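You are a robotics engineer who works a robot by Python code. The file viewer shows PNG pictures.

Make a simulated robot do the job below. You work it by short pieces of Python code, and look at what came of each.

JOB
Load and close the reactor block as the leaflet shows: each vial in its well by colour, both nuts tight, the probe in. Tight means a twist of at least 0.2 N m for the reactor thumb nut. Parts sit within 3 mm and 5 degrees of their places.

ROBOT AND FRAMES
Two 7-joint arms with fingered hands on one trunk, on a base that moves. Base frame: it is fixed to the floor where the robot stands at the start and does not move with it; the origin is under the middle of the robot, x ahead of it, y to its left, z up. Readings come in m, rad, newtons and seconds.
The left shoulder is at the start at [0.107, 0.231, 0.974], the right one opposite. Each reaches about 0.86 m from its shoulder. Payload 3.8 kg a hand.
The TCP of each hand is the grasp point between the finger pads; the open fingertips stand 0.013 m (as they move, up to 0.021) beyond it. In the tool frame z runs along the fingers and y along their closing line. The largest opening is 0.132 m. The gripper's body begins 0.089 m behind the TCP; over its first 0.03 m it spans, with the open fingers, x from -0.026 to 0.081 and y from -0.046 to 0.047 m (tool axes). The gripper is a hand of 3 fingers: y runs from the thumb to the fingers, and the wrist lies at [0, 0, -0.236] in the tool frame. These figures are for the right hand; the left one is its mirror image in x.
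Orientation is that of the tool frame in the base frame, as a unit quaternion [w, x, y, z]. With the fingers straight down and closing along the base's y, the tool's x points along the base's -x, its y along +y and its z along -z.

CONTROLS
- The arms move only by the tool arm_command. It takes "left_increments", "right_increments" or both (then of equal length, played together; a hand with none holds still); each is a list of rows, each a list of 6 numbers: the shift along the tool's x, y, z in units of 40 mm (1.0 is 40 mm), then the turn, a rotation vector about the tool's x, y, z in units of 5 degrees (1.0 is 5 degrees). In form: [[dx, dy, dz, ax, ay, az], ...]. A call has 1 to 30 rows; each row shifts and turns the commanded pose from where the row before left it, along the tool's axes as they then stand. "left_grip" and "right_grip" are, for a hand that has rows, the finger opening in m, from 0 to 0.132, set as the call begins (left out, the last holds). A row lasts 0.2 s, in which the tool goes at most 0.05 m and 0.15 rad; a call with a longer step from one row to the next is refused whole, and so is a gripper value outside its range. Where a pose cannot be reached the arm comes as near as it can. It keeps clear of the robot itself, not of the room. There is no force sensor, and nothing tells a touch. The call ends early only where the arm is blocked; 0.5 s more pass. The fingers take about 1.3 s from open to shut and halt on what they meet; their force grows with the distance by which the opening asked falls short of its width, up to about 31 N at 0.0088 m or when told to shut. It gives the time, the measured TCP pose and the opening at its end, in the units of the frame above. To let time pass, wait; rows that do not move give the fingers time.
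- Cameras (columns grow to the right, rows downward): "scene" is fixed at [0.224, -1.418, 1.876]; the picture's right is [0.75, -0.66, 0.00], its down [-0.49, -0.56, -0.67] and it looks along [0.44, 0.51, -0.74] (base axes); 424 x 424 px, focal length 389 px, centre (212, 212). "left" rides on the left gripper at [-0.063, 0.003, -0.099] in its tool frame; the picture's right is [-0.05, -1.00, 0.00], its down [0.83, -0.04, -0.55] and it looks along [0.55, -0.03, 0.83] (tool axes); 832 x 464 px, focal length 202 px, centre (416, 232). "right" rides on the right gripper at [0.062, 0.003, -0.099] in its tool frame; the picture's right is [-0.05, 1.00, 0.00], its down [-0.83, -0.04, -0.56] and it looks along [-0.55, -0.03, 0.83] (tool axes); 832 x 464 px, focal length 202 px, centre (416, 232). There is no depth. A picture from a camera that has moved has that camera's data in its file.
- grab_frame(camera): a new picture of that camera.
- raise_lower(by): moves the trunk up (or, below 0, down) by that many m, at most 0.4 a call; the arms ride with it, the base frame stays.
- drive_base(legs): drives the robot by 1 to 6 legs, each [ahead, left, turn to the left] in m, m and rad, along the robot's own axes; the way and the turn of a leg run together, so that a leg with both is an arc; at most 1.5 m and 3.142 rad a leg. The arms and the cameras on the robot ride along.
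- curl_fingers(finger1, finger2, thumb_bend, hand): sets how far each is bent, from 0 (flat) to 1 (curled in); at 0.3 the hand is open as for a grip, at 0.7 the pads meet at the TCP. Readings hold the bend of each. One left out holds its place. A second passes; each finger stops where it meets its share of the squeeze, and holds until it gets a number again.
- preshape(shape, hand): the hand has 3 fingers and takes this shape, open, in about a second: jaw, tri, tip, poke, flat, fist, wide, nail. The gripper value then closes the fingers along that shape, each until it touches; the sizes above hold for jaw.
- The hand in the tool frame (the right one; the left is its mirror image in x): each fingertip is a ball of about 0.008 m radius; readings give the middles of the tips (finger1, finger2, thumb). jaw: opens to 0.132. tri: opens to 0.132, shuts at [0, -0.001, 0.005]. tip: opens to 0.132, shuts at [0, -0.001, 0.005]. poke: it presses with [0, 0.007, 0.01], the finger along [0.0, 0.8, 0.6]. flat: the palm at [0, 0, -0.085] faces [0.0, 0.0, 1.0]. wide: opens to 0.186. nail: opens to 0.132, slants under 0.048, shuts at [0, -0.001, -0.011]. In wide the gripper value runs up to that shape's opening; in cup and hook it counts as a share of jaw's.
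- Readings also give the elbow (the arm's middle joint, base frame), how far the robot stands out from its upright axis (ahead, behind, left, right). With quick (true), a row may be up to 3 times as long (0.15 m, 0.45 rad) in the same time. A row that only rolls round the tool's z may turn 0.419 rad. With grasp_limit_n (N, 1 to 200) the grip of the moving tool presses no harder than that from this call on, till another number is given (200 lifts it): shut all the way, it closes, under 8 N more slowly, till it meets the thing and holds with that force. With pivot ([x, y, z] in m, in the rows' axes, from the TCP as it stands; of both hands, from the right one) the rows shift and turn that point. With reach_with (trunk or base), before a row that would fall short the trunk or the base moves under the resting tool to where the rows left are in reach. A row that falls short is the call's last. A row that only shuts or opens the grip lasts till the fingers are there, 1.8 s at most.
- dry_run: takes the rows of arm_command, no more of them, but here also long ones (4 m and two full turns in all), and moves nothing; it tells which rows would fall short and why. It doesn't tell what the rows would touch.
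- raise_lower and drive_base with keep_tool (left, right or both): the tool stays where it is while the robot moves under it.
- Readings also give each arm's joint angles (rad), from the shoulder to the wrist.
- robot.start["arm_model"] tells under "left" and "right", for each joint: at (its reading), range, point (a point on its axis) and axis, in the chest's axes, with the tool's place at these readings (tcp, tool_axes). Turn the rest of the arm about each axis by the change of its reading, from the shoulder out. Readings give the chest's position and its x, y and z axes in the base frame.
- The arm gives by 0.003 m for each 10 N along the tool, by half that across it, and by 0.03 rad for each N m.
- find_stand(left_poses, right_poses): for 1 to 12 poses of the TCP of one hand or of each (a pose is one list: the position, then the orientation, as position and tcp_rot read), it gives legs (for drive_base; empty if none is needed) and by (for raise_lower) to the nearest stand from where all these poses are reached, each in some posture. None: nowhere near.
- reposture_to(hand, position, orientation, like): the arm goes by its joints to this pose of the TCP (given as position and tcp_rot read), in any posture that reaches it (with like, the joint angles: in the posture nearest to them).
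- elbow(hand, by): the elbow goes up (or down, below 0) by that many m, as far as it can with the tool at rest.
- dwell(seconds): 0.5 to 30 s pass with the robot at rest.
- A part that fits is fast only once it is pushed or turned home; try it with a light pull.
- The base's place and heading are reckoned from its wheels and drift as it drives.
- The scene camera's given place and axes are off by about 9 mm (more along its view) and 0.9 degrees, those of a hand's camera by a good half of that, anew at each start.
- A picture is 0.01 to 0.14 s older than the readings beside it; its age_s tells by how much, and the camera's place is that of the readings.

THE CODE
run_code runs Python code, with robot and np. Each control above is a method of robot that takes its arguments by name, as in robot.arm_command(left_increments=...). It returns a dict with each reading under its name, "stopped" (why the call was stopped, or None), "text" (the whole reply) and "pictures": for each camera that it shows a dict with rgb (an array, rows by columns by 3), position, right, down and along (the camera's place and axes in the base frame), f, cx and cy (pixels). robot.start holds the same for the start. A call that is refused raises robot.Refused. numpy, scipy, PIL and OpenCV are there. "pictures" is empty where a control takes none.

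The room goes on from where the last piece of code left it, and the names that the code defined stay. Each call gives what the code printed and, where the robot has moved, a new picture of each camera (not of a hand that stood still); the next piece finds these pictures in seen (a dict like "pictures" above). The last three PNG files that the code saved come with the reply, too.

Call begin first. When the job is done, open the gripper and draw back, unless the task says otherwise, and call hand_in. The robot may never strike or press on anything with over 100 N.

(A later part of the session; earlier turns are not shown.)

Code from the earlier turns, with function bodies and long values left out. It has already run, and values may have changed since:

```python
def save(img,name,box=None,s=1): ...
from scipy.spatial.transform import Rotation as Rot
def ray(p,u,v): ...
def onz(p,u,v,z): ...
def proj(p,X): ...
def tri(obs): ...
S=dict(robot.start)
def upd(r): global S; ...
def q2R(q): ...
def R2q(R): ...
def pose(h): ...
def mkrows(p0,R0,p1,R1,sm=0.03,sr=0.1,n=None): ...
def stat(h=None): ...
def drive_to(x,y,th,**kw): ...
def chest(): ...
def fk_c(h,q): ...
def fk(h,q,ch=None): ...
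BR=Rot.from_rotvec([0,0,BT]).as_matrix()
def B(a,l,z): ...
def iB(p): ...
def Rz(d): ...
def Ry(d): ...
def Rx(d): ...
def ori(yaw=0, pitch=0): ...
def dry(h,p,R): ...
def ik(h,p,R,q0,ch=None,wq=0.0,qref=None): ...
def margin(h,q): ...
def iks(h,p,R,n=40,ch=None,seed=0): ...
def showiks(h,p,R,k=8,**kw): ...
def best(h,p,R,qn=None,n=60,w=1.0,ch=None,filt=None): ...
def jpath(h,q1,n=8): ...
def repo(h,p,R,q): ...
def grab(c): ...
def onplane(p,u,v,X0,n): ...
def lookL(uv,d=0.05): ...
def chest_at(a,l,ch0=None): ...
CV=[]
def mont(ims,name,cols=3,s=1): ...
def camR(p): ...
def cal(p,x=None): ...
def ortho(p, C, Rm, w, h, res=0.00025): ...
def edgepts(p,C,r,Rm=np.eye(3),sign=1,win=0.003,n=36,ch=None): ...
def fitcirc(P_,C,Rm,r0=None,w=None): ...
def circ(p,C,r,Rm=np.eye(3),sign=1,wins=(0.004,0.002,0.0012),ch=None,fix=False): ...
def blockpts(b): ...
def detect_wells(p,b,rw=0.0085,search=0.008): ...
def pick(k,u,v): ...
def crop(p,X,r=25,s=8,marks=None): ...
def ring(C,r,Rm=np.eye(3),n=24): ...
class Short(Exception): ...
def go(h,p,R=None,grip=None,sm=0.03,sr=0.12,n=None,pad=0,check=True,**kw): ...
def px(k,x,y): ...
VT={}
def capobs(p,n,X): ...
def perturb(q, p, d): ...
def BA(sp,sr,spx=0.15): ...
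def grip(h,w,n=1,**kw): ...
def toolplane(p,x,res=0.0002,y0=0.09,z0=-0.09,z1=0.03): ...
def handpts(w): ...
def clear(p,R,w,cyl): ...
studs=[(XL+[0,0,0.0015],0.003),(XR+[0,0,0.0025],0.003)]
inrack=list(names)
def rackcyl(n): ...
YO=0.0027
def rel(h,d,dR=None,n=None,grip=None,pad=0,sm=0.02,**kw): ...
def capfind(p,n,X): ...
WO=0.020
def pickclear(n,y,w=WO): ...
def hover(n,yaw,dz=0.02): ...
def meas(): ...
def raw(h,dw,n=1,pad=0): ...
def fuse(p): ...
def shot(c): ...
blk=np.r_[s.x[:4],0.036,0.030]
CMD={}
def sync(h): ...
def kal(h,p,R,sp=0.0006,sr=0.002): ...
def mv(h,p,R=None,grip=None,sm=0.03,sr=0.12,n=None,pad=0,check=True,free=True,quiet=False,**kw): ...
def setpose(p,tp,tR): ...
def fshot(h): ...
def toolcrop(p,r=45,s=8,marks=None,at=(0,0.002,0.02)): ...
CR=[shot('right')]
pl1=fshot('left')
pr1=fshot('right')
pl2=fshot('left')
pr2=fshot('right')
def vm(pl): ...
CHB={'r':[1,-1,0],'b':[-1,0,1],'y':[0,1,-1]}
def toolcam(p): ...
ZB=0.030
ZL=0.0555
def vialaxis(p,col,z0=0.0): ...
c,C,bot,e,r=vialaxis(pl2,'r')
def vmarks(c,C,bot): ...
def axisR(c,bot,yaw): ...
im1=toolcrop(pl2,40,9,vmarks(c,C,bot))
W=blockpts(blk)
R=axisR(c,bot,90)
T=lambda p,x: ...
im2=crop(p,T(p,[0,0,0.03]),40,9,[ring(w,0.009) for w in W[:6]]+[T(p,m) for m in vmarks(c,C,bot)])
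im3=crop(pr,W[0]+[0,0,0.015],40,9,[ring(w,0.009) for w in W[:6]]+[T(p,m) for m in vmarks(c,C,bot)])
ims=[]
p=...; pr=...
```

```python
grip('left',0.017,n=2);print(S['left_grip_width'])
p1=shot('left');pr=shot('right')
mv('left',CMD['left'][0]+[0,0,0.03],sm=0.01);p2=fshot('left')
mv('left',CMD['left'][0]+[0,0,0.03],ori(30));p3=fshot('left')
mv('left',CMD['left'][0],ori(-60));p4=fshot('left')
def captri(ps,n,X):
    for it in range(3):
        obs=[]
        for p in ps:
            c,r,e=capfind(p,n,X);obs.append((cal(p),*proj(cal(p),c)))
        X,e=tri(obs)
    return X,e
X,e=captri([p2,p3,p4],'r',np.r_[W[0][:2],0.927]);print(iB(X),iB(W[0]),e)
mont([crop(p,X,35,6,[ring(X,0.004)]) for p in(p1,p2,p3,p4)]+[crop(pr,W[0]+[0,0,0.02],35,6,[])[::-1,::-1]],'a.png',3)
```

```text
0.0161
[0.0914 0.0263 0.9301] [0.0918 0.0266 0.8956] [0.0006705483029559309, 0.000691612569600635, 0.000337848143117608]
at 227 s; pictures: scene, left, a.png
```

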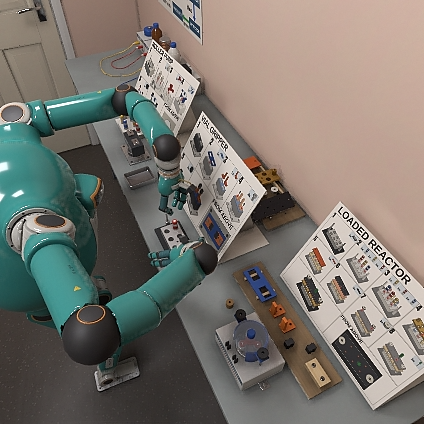

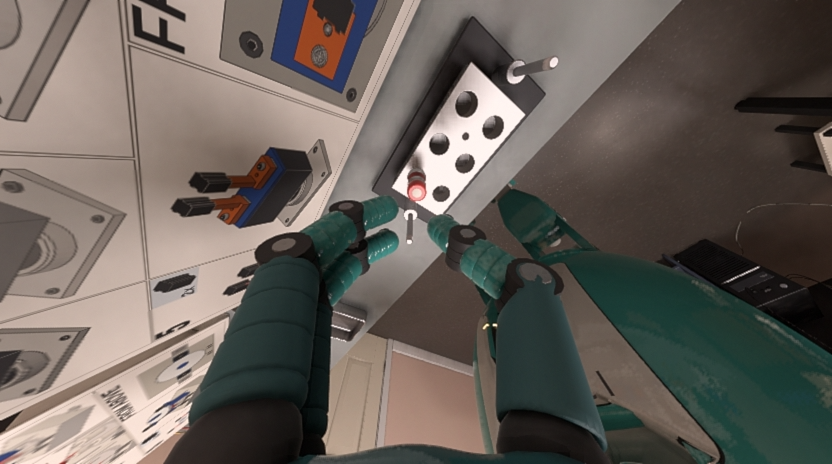

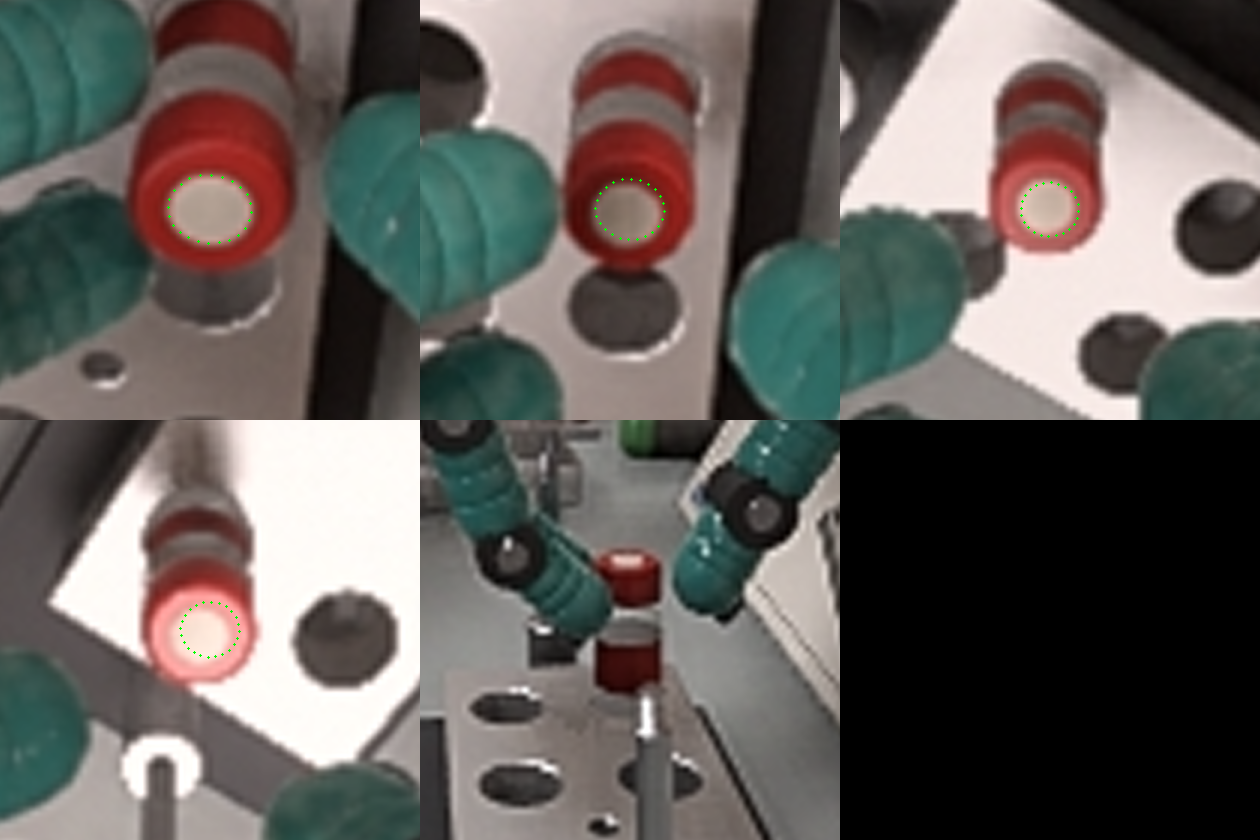

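```python
def gam(im,g=0.55): return (255*(im/255.)**g).astype(np.uint8)
ims=[]
for p,i in[(CV[0],1),(CV[3],4),(CV[5],3),(CR[0],4),(CR[4],1),(CV[7],5)]:
    ims.append(gam(crop(p,W[i],16,14,[ring(W[i],0.009,n=12),ring(W[i]-[0,0,0.021],0.009,n=40)])))
mont(ims,'a.png',3)
```

```text
at 227 s; pictures: a.png
```

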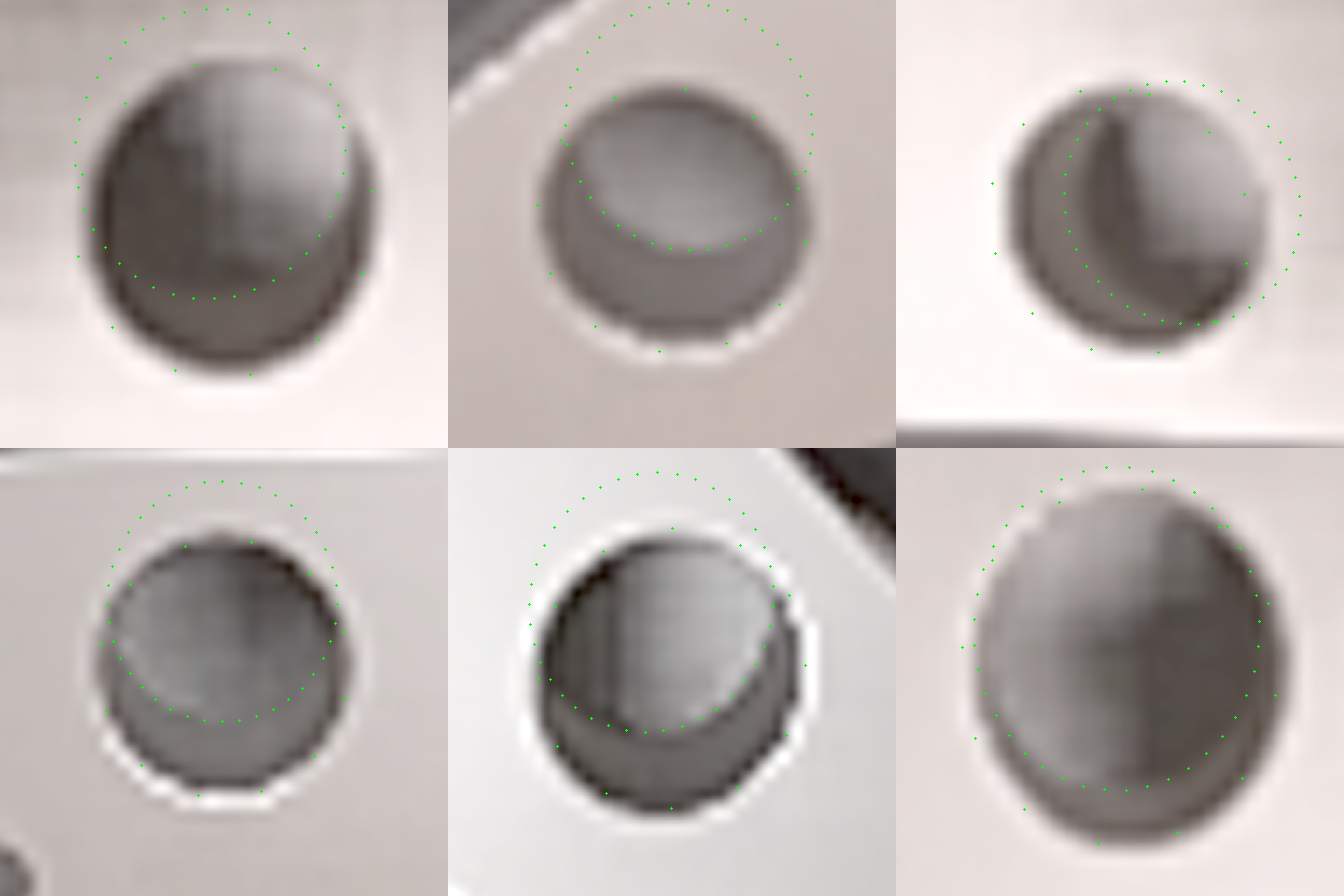

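```python
ZV=0.9301;placed={0:'r'}
def yawof(h):
    R0=BR.T@CMD[h][1];y=np.degrees(np.arctan2(-R0[0,1],R0[1,1]))
    return y+360 if y<-100 else y
def bestyaw(f,lo=-60,hi=150,pref=90):
    ys=np.arange(lo,hi+1,2.5);v=np.array([min(f(y),0.008) for y in ys]);sc=v-1e-6*np.abs(ys-pref)
    return float(ys[sc.argmax()]),float(v[sc.argmax()])
def travel(p,yaw,z=1.04,grip=None,R=None):
    p0=CMD['left'][0]
    if p0[2]<z-0.005: mv('left',np.r_[p0[:2],z])
    y0=yawof('left');a,b=iB(CMD['left'][0]),iB(p)
    mid=B(min(0.08,(a[0]+b[0])/2),(a[1]+b[1])/2,z+0.01)
    mv('left',mid,ori((y0+yaw)/2),grip=grip,sm=0.04,sr=0.14)
    mv('left',np.r_[p[:2],z],ori(yaw) if R is None else R,grip=grip,sm=0.04,sr=0.14)
def pickvial(n):
    global held
    yaw,cl=bestyaw(lambda y:pickclear(n,y));print('pick',n,'yaw',yaw,'clear',cl);assert cl>0.003
    R=ori(yaw);off=-R@[0,YO,0]
    travel(VT[n]+off,yaw,grip=WO)
    mv('left',VT[n]+off+[0,0,0.035],R);p=fshot('left');c1,r,e=capfind(p,n,VT[n])
    mv('left',VT[n]+off+[0,0,0.018],R);p=fshot('left');c2,r,e=capfind(p,n,VT[n]);print(' cap',BR.T@(c1-VT[n]),BR.T@(c2-VT[n]),r)
    assert np.linalg.norm(c2-VT[n])<0.002 and abs(r-0.0041)<0.0004
    mv('left',c2+off,R,sm=0.008);p=fshot('left');c,r,e=capfind(p,n,VT[n]);ct=p['tR'].T@(c-p['tp']);print(' in tool',ct)
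    assert np.linalg.norm(ct-[0,YO,0])<0.0015
    print(' grip',grip('left',0.0,grasp_limit_n=7));assert 0.005<S['left_grip_width']<0.011
    mv('left',CMD['left'][0]+[0,0,0.03],sm=0.01);mv('left',np.r_[CMD['left'][0][:2],1.02])
    inrack.remove(n);p=fshot('left');held=(n[0],)+vialaxis(p,n[0]);print(' axis',held[1:],S['left_grip_width'])
    return toolcrop(p,40,7,vmarks(*held[1:4]))
def overwell(i):
    global held,RH
    cyl=studs+[(np.r_[W[j][:2],ZV],0.0082) for j in placed]
    yaw,cl=bestyaw(lambda y:clear(np.r_[W[i][:2],ZV]-ori(y)@np.array([0,0.0022,0]),ori(y),0.017,cyl));print('well',i,'yaw',yaw,'clear',cl);assert cl>0.003
    travel(W[i],yaw)
    p=fshot('left');held=(held[0],)+vialaxis(p,held[0]);print(' axis',held[1:4]);col,c,C,bot=held[:4]
    RH=axisR(c,bot,yaw)
    mv('left',W[i]+[0,0,0.042]-RH@bot,RH);fshot('left')
    mv('left',W[i]+[0,0,0.005]-RH@bot,RH,sm=0.015);p=fshot('left');pr=shot('right')
    q=cal(p);wc,r,e=circ(q,W[i],0.009,np.eye(3),1,wins=(0.002,0.001),fix=True);print(' well seen off',BR.T@(wc-W[i]),e)
    mk=[ring(w,0.009) for w in W[:6]]+[T(p,m) for m in vmarks(c,C,bot)]
    return crop(p,T(p,[0,0,0.03]),40,7,mk),crop(pr,W[i]+[0,0,0.02],35,8,[])[::-1,::-1]
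def insert(i):
    col,c,C,bot=held[:4]
    for depth in(0.005,0.015,0.0205):
        mv('left',W[i]+[0,0,-depth]-RH@bot,RH,sm=0.004,free=False)
        p=shot('left');v=vialaxis(p,col);print(' ',depth,v[0],v[1],'pose err',BR.T@(p['tp']-CMD['left'][0]))
        assert np.linalg.norm(v[0]-c)<0.0008,'slip'
    grip('left',0.017,n=2)
    mv('left',CMD['left'][0]+[0,0,0.035],sm=0.01);p=fshot('left');placed[i]=col
    X=np.r_[W[i][:2],ZV];cc,r,e=capfind(p,col,X);print(' seated off',BR.T@(cc-X),r)
    return crop(p,X,40,7,[ring(X,0.004)])
a=pickvial('bF');b,c_=overwell(2);mont([a,b,c_],'a.png',3)
```

```text
pick bF yaw 127.5 clear 0.008
 cap [-0.0002 -0.0001  0.    ] [-0.0007  0.0003  0.    ] 0.003971105019954587
 in tool [0.0006 0.0027 0.0001]
 grip 0.0057
 axis (array([0.0009, 0.003 , 0.    ]), array([0.    , 0.0027, 0.03  ]), array([-0.0007,  0.0024,  0.0555]), 0.00016376281784949084, np.float64(0.003954623660492653)) 0.006
well 2 yaw 90.0 clear 0.008
  mv err [0.0007 0.0024 0.0017] deg 0.4
 axis (array([0.0009, 0.003 , 0.    ]), array([0.0007, 0.002 , 0.03  ]), array([0.0005, 0.0012, 0.0555]))
 well seen off [-0.0012 -0.0001  0.    ] 0.00012141911235937115
at 247 s; pictures: scene, left, a.png
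```

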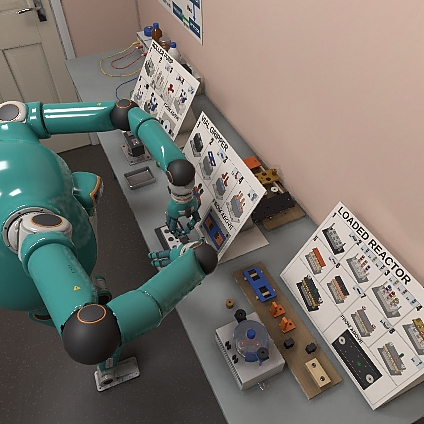

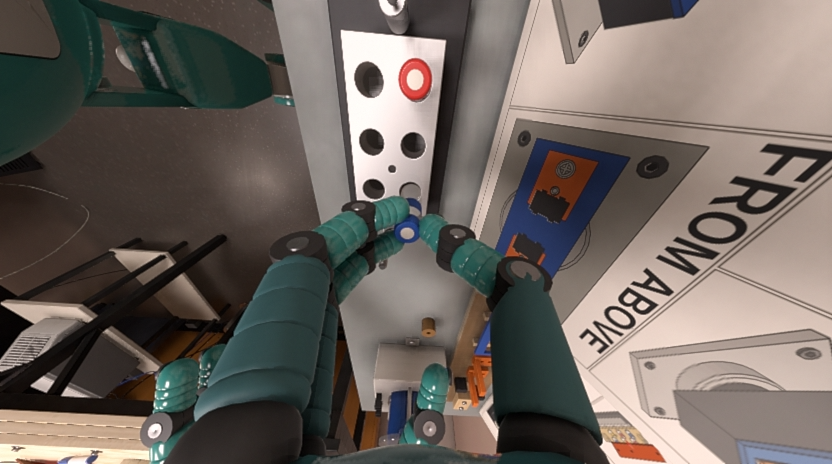

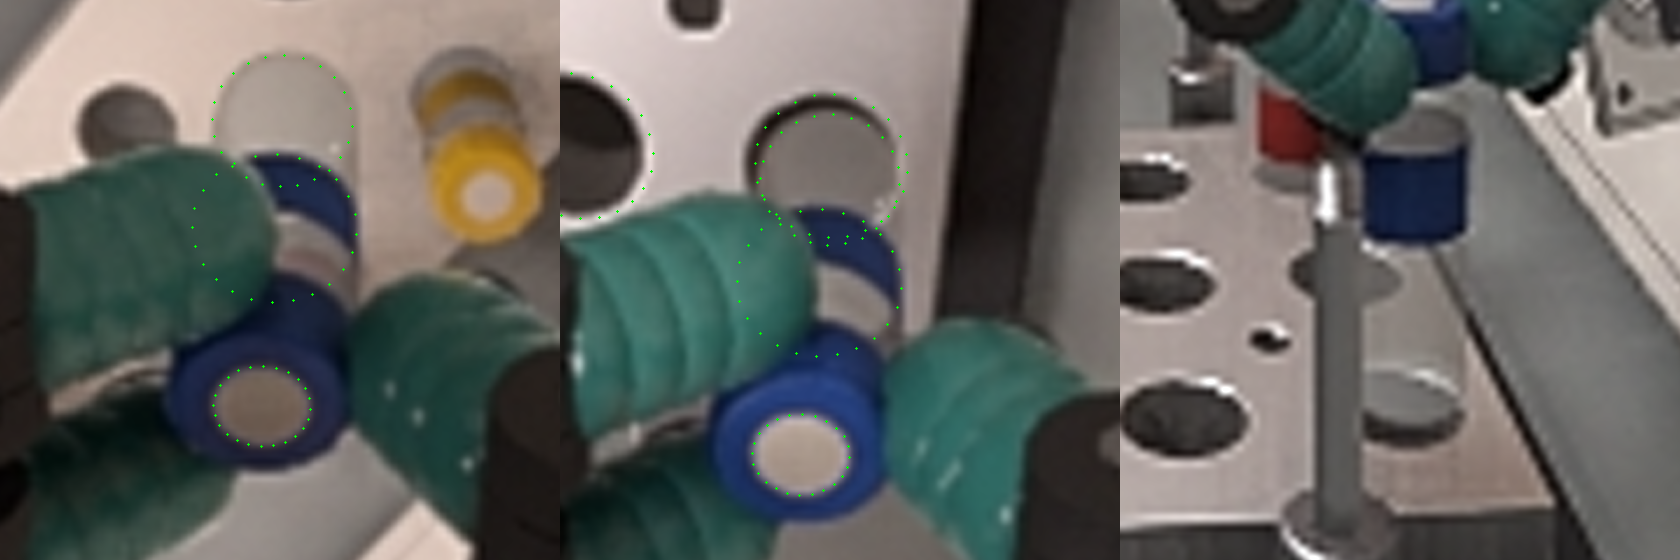

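```python
def glassbot(p,bot):
    t=toolcam(p);n=72;th=np.linspace(0,360,n,endpoint=False);ok=(th>125)&(th<235);C=bot.copy()
    for win in(0.0016,0.001):
        E,g=edgepts(t,C,0.008,np.eye(3),-1,win,n=n);C,_,e=fitcirc(E[ok],C,np.eye(3),0.008)
    return C,e,float(np.median(g[ok]))
def visfix(p,i):
    q=cal(p);n=72;C=W[i].copy()
    for win in(0.0025,0.0012):
        E,g=edgepts(q,C,0.009,np.eye(3),1,win,n=n)
        D=(E-C)@p['tR'];ok=(D[:,0]<0.002)
        C,_,e=fitcirc(E[ok],C,np.eye(3),0.009)
    d=C-W[i];CMD['left'][0]=CMD['left'][0]-d*0.9;return d,e
def align(i):
    global held
    col,c,C,bot=held[:4]
    mv('left',W[i]+[0,0,0.014]-RH@bot,RH,sm=0.015);p=fshot('left')
    b2,e,g=glassbot(p,bot);d,e2=visfix(p,i);print(' glass',b2,'band',bot,'e %.5f g %.1f'%(e,g),'well off',BR.T@d)
    if np.linalg.norm(b2-bot)<0.002: bot=b2;held=(col,c,C,bot)
    mv('left',W[i]+[0,0,0.004]-RH@bot,RH,sm=0.015,free=False);p=shot('left');setpose(p,*CMD['left']);pr=shot('right')
    d,e2=visfix(p,i);print(' well off',BR.T@d)
    mk=[ring(w,0.009) for w in W[:6]]+[T(p,m) for m in vmarks(c,C,bot)]
    return crop(p,T(p,[0,0,0.03]),40,7,mk),crop(pr,W[i]+[0,0,0.02],35,8,[])[::-1,::-1],np.linalg.norm(d)
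b,c_,d=align(2);mont([b,c_],'a.png',2)
```

```text
glass [-0.0002  0.0014  0.0555] band [0.0005 0.0012 0.0555] e 0.00010 g 2.2 well off [-0.0006 -0.0003  0.    ]
 well off [-0.0012  0.      0.    ]
at 249 s; pictures: scene, a.png
```

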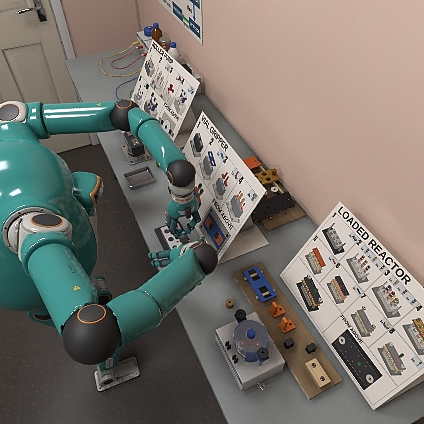

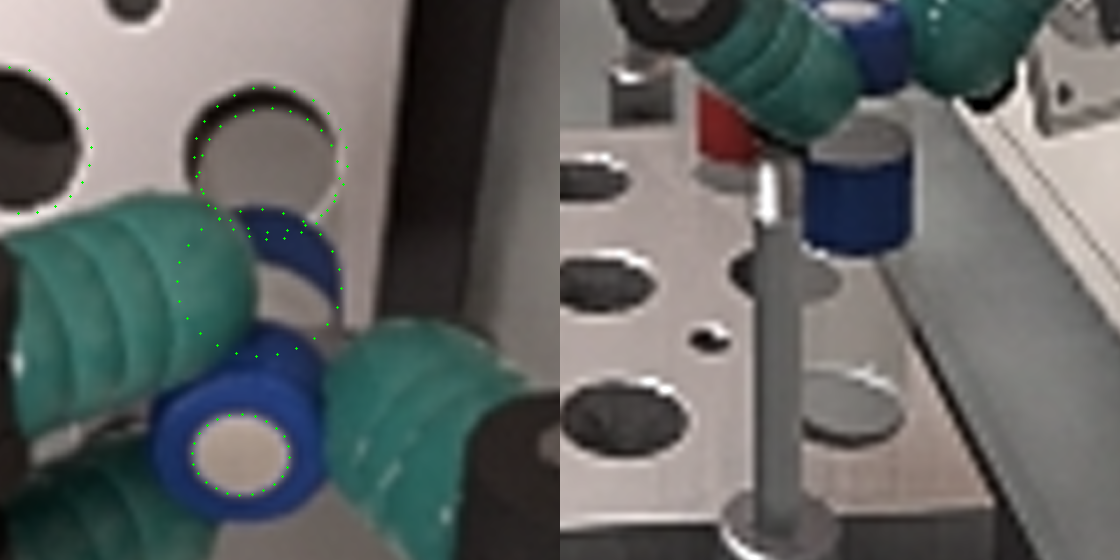

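```python
def servo(i,maxit=5):
    col,c,C,bot=held[:4]
    for it in range(maxit):
        mv('left',W[i]+[0,0,0.012]-RH@bot,RH,sm=0.015,free=False)
        mv('left',W[i]+[0,0,0.004]-RH@bot,RH,sm=0.004,free=False);p=shot('left');zr=p['tp'][2]-CMD['left'][0][2];setpose(p,*CMD['left'])
        d,e2=visfix(p,i);print(' well off',BR.T@d,'zread %.4f'%zr)
        if np.linalg.norm(d)<0.0005: break
    pr=shot('right');mk=[ring(w,0.009) for w in W[:6]]+[T(p,m) for m in vmarks(c,C,bot)]
    return crop(p,T(p,[0,0,0.03]),40,7,mk),crop(pr,W[i]+[0,0,0.02],35,8,[])[::-1,::-1],np.linalg.norm(d)
b,c_,d=servo(2)
ims=[b,c_]
if d<0.0006: ims.append(insert(2))
mont(ims,'a.png',3)
```

```text
well off [ 0.0005 -0.0005  0.    ] zread 0.0003
 well off [0.     0.0006 0.    ] zread -0.0002
 well off [-0.0003  0.0002  0.    ] zread -0.0000
  0.005 [0.0009 0.003  0.    ] [0.0007 0.002  0.03  ] pose err [-0.0009  0.0004 -0.0001]
  0.015 [0.0009 0.003  0.    ] [0.0006 0.002  0.03  ] pose err [-0.0009 -0.0003 -0.0003]
  0.0205 [0.0011 0.003  0.    ] [0.0007 0.0021 0.03  ] pose err [-0.0011  0.0001  0.0013]
 seated off [-0.0004 -0.0015  0.    ] 0.004099860217196268
at 257 s; pictures: scene, left, a.png
```

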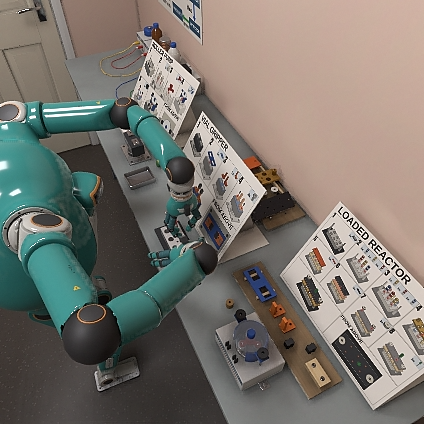

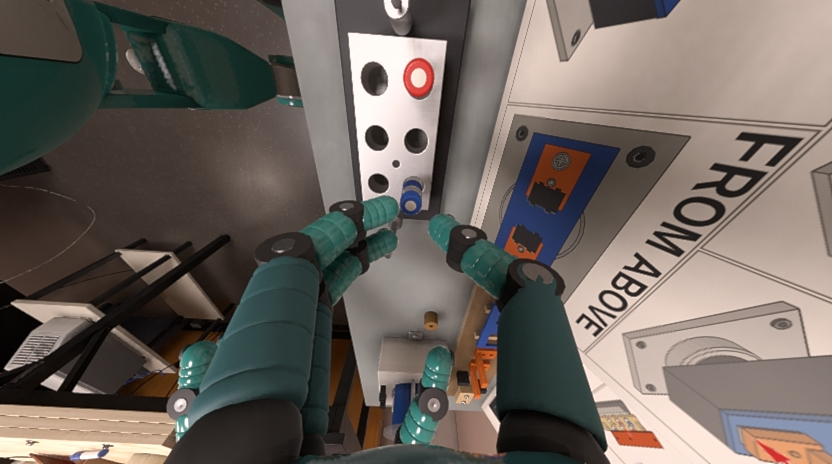

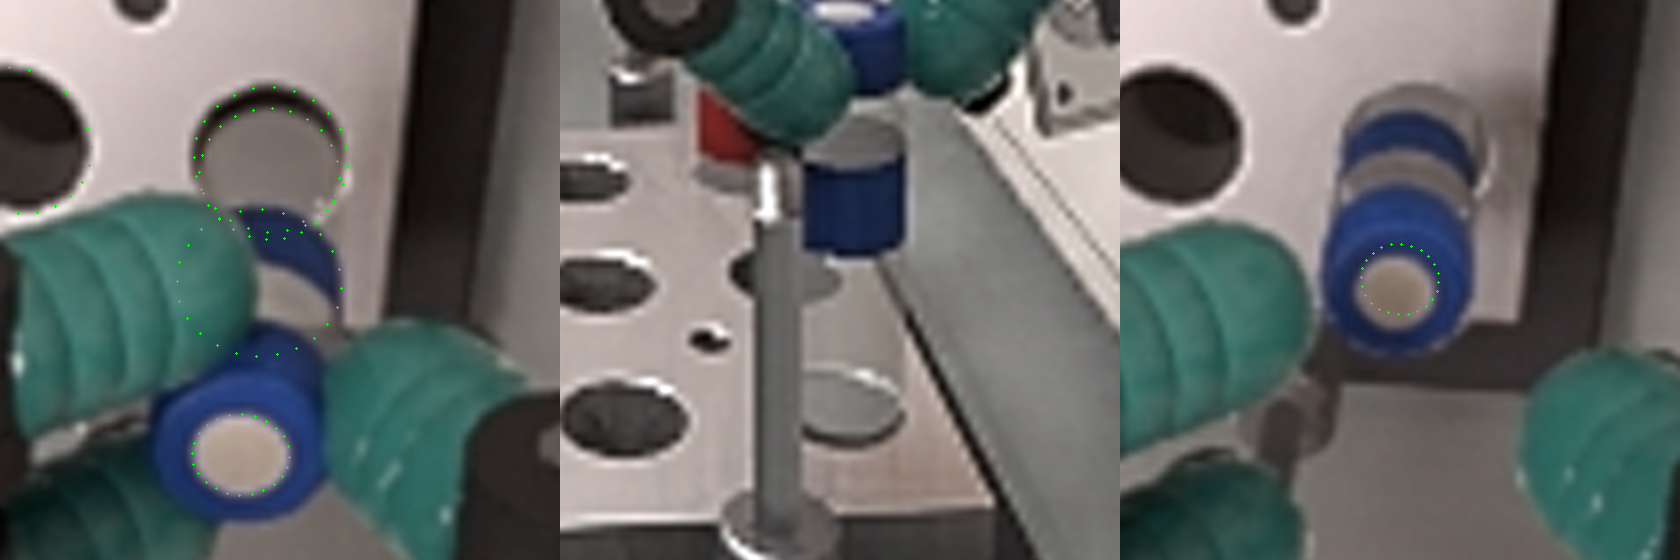

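```python
def overwell(i):
    global held,RH
    cyl=studs+[(np.r_[W[j][:2],ZV],0.0082) for j in placed]
    yaw,cl=bestyaw(lambda y:clear(np.r_[W[i][:2],ZV]-ori(y)@np.array([0,0.0022,0]),ori(y),0.017,cyl));print('well',i,'yaw',yaw,'clear',cl);assert cl>0.003
    travel(W[i],yaw)
    p=fshot('left');v=vialaxis(p,held[0]);col=held[0]
    c,C,bot=[(v[k]+held[1+k])/2 for k in range(3)];print(' axis',c,C,bot);assert np.linalg.norm(v[0]-held[1])<0.001
    RH=axisR(c,bot,yaw)
    mv('left',W[i]+[0,0,0.042]-RH@bot,RH);fshot('left')
    mv('left',W[i]+[0,0,0.013]-RH@bot,RH,sm=0.01);p=fshot('left')
    b2,e,g=glassbot(p,bot);d,e2=visfix(p,i);print(' glass',b2,'band',bot,'e %.5f g %.1f'%(e,g),'well off',BR.T@d)
    assert np.linalg.norm(b2-bot)<0.002
    held=(col,c,C,b2)
def dovial(n,i):
    a=pickvial(n);overwell(i);b,c_,d=servo(i);ims=[a,b,c_]
    try:
        if d<0.0006: ims.append(insert(i))
    finally: mont(ims,'a.png',4,0.75)
dovial('yF',1)
```

```text
pick yF yaw 50.0 clear 0.008
 cap [0.0005 0.0001 0.    ] [0.0006 0.     0.    ] 0.0038419141073080397
 in tool [0.0003 0.0026 0.0001]
 grip 0.0061
 axis (array([-0.0017,  0.003 ,  0.    ]), array([-0.0035,  0.0037,  0.03  ]), array([-0.005 ,  0.0043,  0.0555]), 0.00010647989141816631, np.float64(0.004834815283205901)) 0.0047
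well 1 yaw 90.0 clear 0.008
 axis [-0.0026  0.0031  0.    ] [-0.0035  0.0036  0.03  ] [-0.0043  0.0041  0.0555]
Traceback (most recent call last):
  File "code49", line 20, in <module>
    dovial('yF',1)
    ~~~~~~^^^^^^^^
  File "code49", line 16, in dovial
    a=pickvial(n);overwell(i);b,c_,d=servo(i);ims=[a,b,c_]
                  ~~~~~~~~^^^
  File "code49", line 8, in overwell
    c,C,bot=[(v[k]+held[1+k])/2 for k in range(3)];print(' axis',c,C,bot);assert np.linalg.norm(v[0]-held[1])<0.001
                                                                                 ^^^^^^^^^^^^^^^^^^^^^^^^^^^^^^^^^^
AssertionError
at 276 s; pictures: scene, left
```

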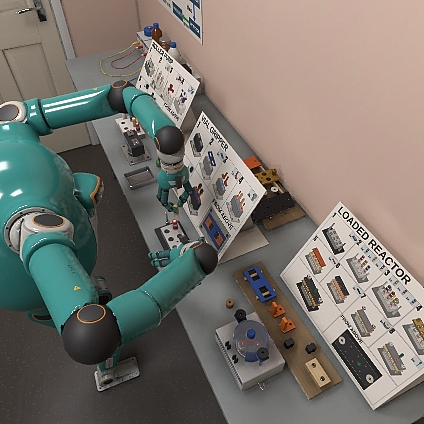

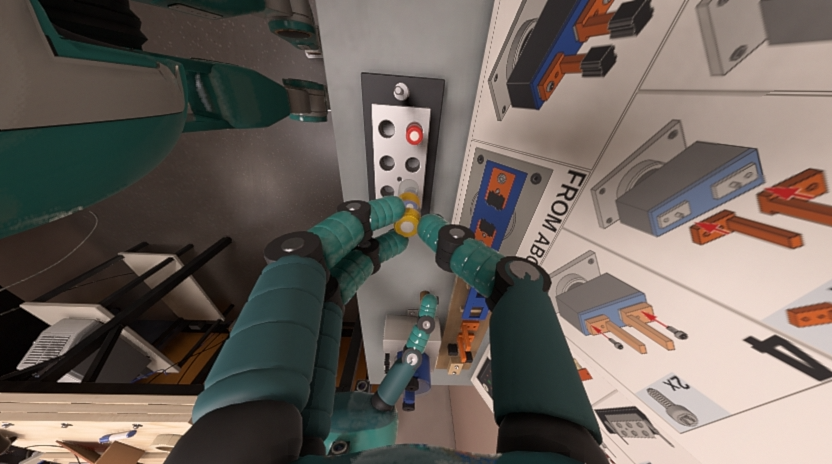

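```python
p=fshot('left');pr=fshot('right');v=vialaxis(p,'y');print(v,S['left_grip_width'],S['left_fingertips'])
nom=[np.array([0,0.0027,z]) for z in(0,0.03,0.0555)]
mont([toolcrop(p,40,9,vmarks(*v[:3])),crop(pr,T(p,[0,0,0.02]),40,9,[T(p,m) for m in vmarks(*nom)])[::-1,::-1]],'a.png',2)
```

```text
(array([-0.0035,  0.0032,  0.    ]), array([-0.0035,  0.0036,  0.03  ]), array([-0.0036,  0.0039,  0.0555]), 0.0001298994815424788, np.float64(0.003743436078104001)) 0.0052 [[-0.0114, 0.0115, 0.005], [0.0116, 0.0108, 0.006], [-0.0002, -0.0107, 0.0045]]
at 276 s; pictures: a.png
```

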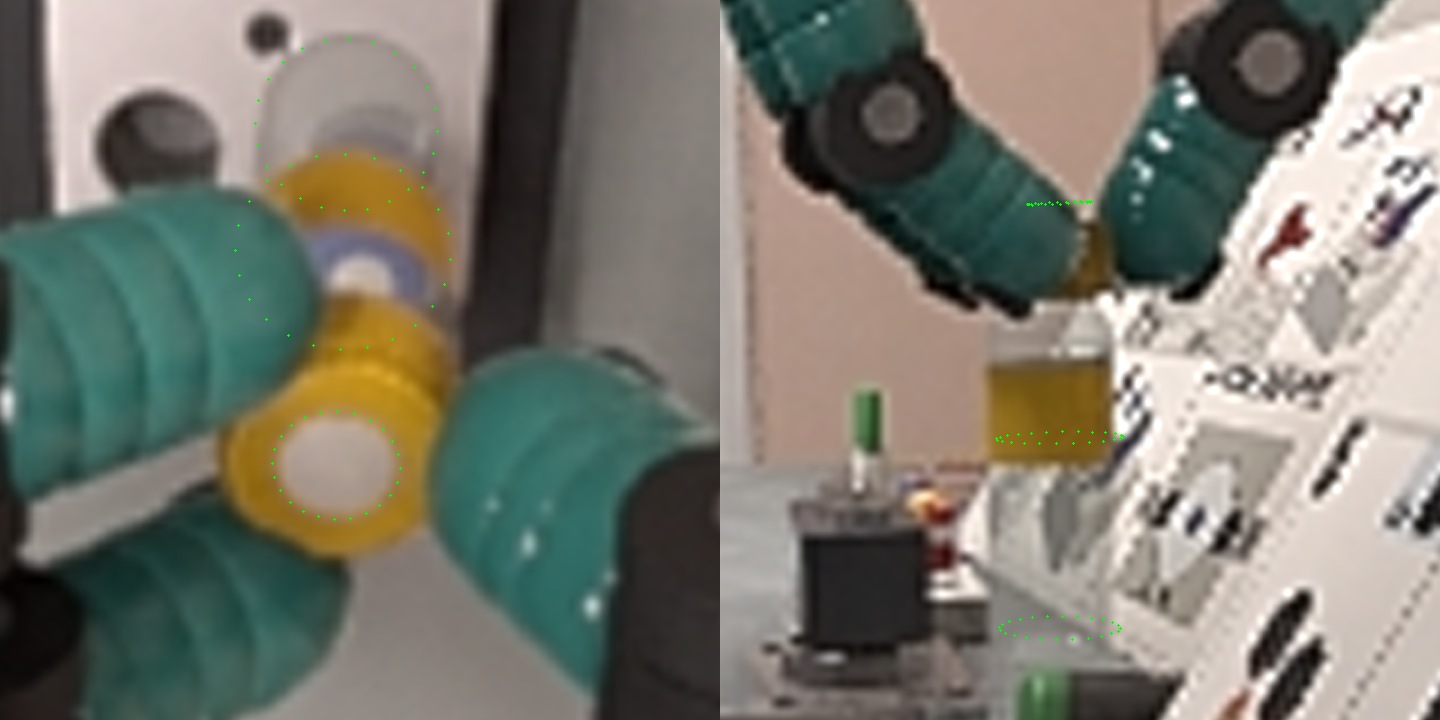

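```python
v=vialaxis(p,'y',0.0045);print(v);held=('y',)+v[:3];col,c,C,bot=held;i=1
RH=axisR(c,bot,90)
mv('left',W[i]+[0,0,0.042]-RH@bot,RH,sm=0.01);fshot('left')
mv('left',W[i]+[0,0,0.013]-RH@bot,RH,sm=0.008);p=fshot('left')
v=vialaxis(p,'y',0.0045);print(v)
b2,e,g=glassbot(p,bot);d,e2=visfix(p,i);print(' glass',b2,'band',bot,'e %.5f g %.1f'%(e,g),'well off',BR.T@d)
held=(col,c,C,b2)
b,c_,d=servo(i);mont([b,c_],'a.png',2)
```

```text
(array([-0.0006,  0.0033,  0.0045]), array([-0.0016,  0.0035,  0.0345]), array([-0.0024,  0.0037,  0.06  ]), 0.0001716074775899249, np.float64(0.003947396075342333))
(array([-0.0007,  0.003 ,  0.0045]), array([-0.0017,  0.0036,  0.0345]), array([-0.0025,  0.0041,  0.06  ]), 0.00013738168809486126, np.float64(0.0039271748837468095))
 glass [-0.003   0.0042  0.06  ] band [-0.0024  0.0037  0.06  ] e 0.00009 g 2.2 well off [0.0001 0.0006 0.    ]
 well off [-0.0001 -0.0005  0.    ] zread -0.0009
 well off [-0.0003 -0.0007  0.    ] zread -0.0016
 well off [0.0001 0.0006 0.    ] zread -0.0006
 well off [-0.     -0.0006  0.    ] zread -0.0014
 well off [0.0001 0.0009 0.    ] zread -0.0005
at 286 s; pictures: scene, left, a.png
```

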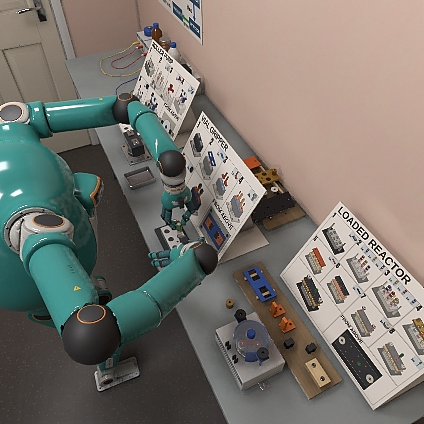

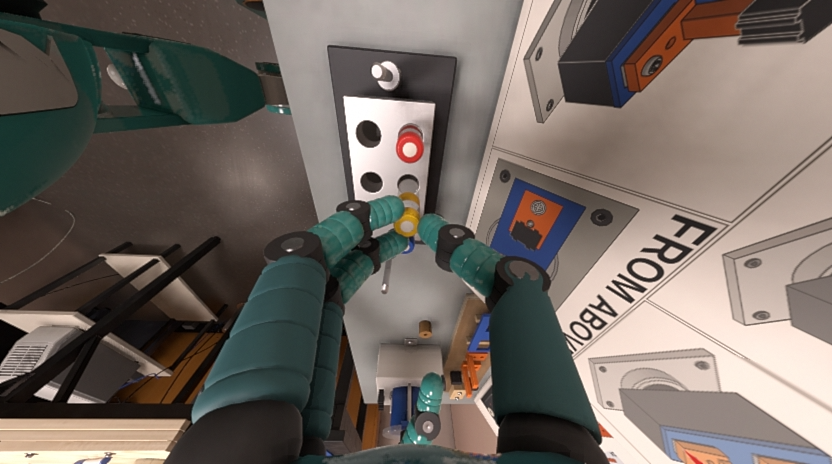

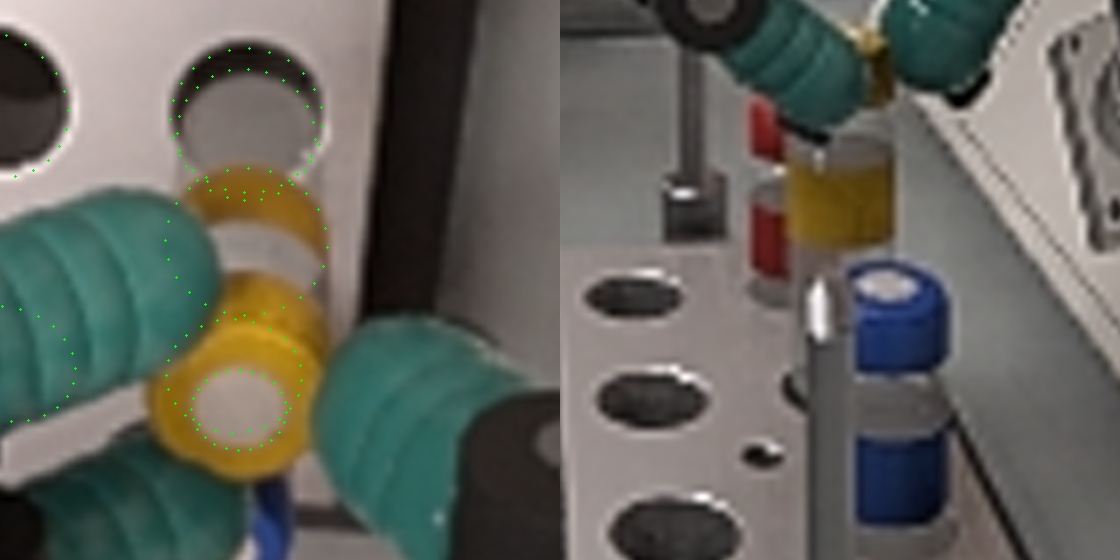

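```python
CMD['left'][0]=CMD['left'][0]+BR@[0,0.0003,0]
def insert(i):
    col,c,C,bot=held[:4]
    p=shot('left');c0=vialaxis(p,col,c[2])
    for depth in(0.004,0.014,0.0205):
        mv('left',W[i]+[0,0,-depth]-RH@bot,RH,sm=0.004,free=False)
        p=shot('left');v=vialaxis(p,col,c[2]);print(' ',depth,v[0],v[1],'pose err',BR.T@(p['tp']-CMD['left'][0]))
        assert np.linalg.norm(v[0]-c0[0])<0.001 or np.linalg.norm(v[1]-c0[1])<0.001,'slip'
    grip('left',0.017,n=2)
    mv('left',CMD['left'][0]+[0,0,0.035],sm=0.01);p=fshot('left');placed[i]=col
    X=np.r_[W[i][:2],ZV];cc,r,e=capfind(p,col,X);print(' seated off',BR.T@(cc-X),r)
    return crop(p,X,40,7,[ring(X,0.004)])
a=insert(1);pr=shot('right');mont([a,crop(pr,W[1]+[0,0,0.02],35,8,[])[::-1,::-1]],'a.png',2)
```

```text
mv err [0.0012 0.0001 0.0036] deg 0.4
  0.004 [0.0002 0.003  0.0045] [-0.0001  0.0034  0.0345] pose err [ 0.0007 -0.0001  0.0038]
Traceback (most recent call last):
  File "code52", line 14, in <module>
    a=insert(1);pr=shot('right');mont([a,crop(pr,W[1]+[0,0,0.02],35,8,[])[::-1,::-1]],'a.png',2)
  File "code52", line 9, in insert
    assert np.linalg.norm(v[0]-c0[0])<0.001 or np.linalg.norm(v[1]-c0[1])<0.001,'slip'
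           ^^^^^^^^^^^^^^^^^^^^^^^^^^^^^^^^^^^^^^^^^^^^^^^^^^^^^^^^^^^^^^^^^^^^
AssertionError: slip
at 287 s; pictures: scene, left
```

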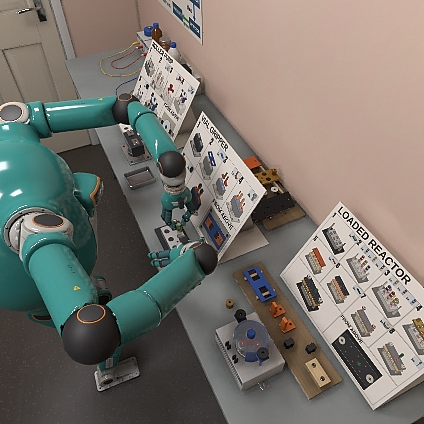

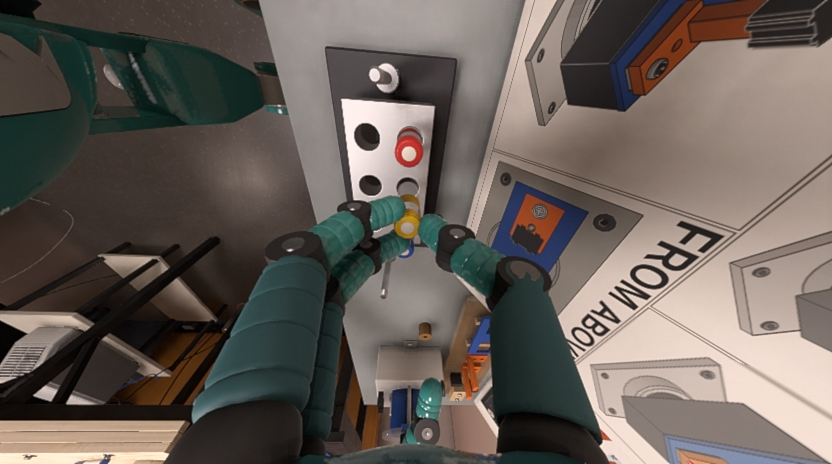

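```python
p=shot('left');pr=shot('right');col,c,C,bot=held
ims=[crop(p,T(p,[0,0,0.04]),30,10,[]),crop(pr,W[i]+[0,0,0.02],37.5,8,[])[::-1,::-1]]
mv('left',W[i]+[0,0,0.008]-RH@bot,RH,sm=0.004,free=False)
p=shot('left');pr=shot('right');print(vialaxis(p,'y',0.0045),S['left_grip_width'])
ims+=[crop(p,T(p,[0,0,0.04]),30,10,[]),crop(pr,W[i]+[0,0,0.02],37.5,8,[T(p,m) for m in vmarks(c,C,bot)])[::-1,::-1]]
mont(ims,'a.png',2)
```

```text
(array([-0.0008,  0.003 ,  0.0045]), array([0.0005, 0.0032, 0.0345]), array([0.0016, 0.0034, 0.06  ]), 0.00016236258392733106, np.float64(0.0040451953475122504)) 0.0045
at 288 s; pictures: scene, left, a.png
```

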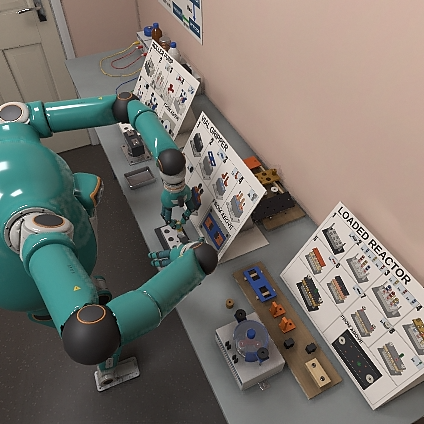

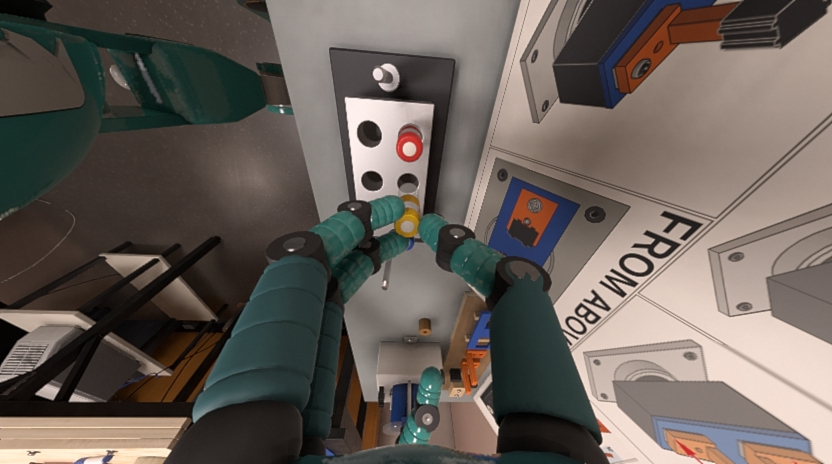

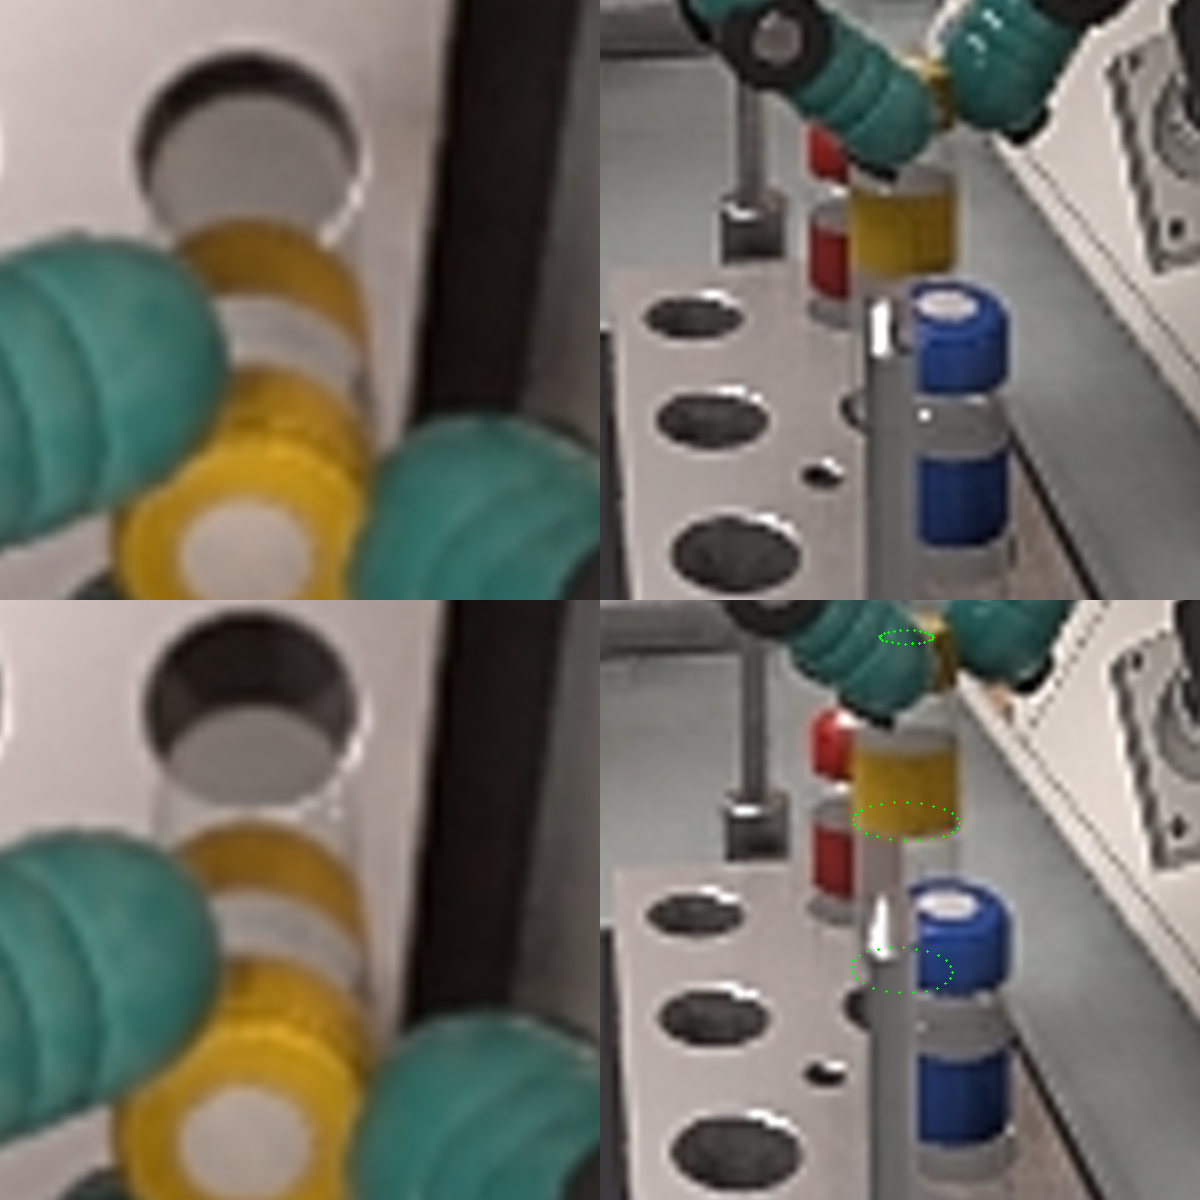

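```python
v=vialaxis(p,'y',0.006);b2,e,g=glassbot(p,v[2]);print(v,b2,e,g)
held=('y',v[0],v[1],b2);col,c,C,bot=held
RH=axisR(c,bot,90)
mv('left',W[i]+[0,0,0.012]-RH@bot,RH,sm=0.004,free=False)
ims=[]
for h in(0.006,0.003,0.001):
    mv('left',W[i]+[0,0,h]-RH@bot,RH,sm=0.004,free=False);p=shot('left');zr=p['tp']-CMD['left'][0];setpose(p,*CMD['left'])
    b3,e,g=glassbot(p,bot);o=CMD['left'][0].copy();d,e2=visfix(p,i);CMD['left'][0]=o-0.5*d
    print(h,'glass',b3,'well off',BR.T@d,'read',BR.T@zr);ims.append(crop(p,T(p,[0,0,0.05]),22,12,[ring(W[i],0.009),T(p,ring(bot,0.008))]))
mont(ims,'a.png',3)
```

```text
(array([0.0002, 0.0031, 0.006 ]), array([0.0011, 0.0033, 0.036 ]), array([0.0019, 0.0034, 0.0615]), 0.00012669286322152667, np.float64(0.0041092464187912755)) [0.0012 0.0037 0.0615] 0.00013230112478140876 2.1574668884277344
0.006 glass [0.001  0.0048 0.0615] well off [-0.0005  0.0007  0.    ] read [-0.     -0.0005 -0.0002]
0.003 glass [0.0011 0.0042 0.0615] well off [ 0.0001 -0.      0.    ] read [-0.0001  0.0009 -0.0001]
0.001 glass [0.0012 0.004  0.0615] well off [0.     0.0004 0.    ] read [0.0001 0.0004 0.0003]
at 291 s; pictures: scene, left, a.png
```

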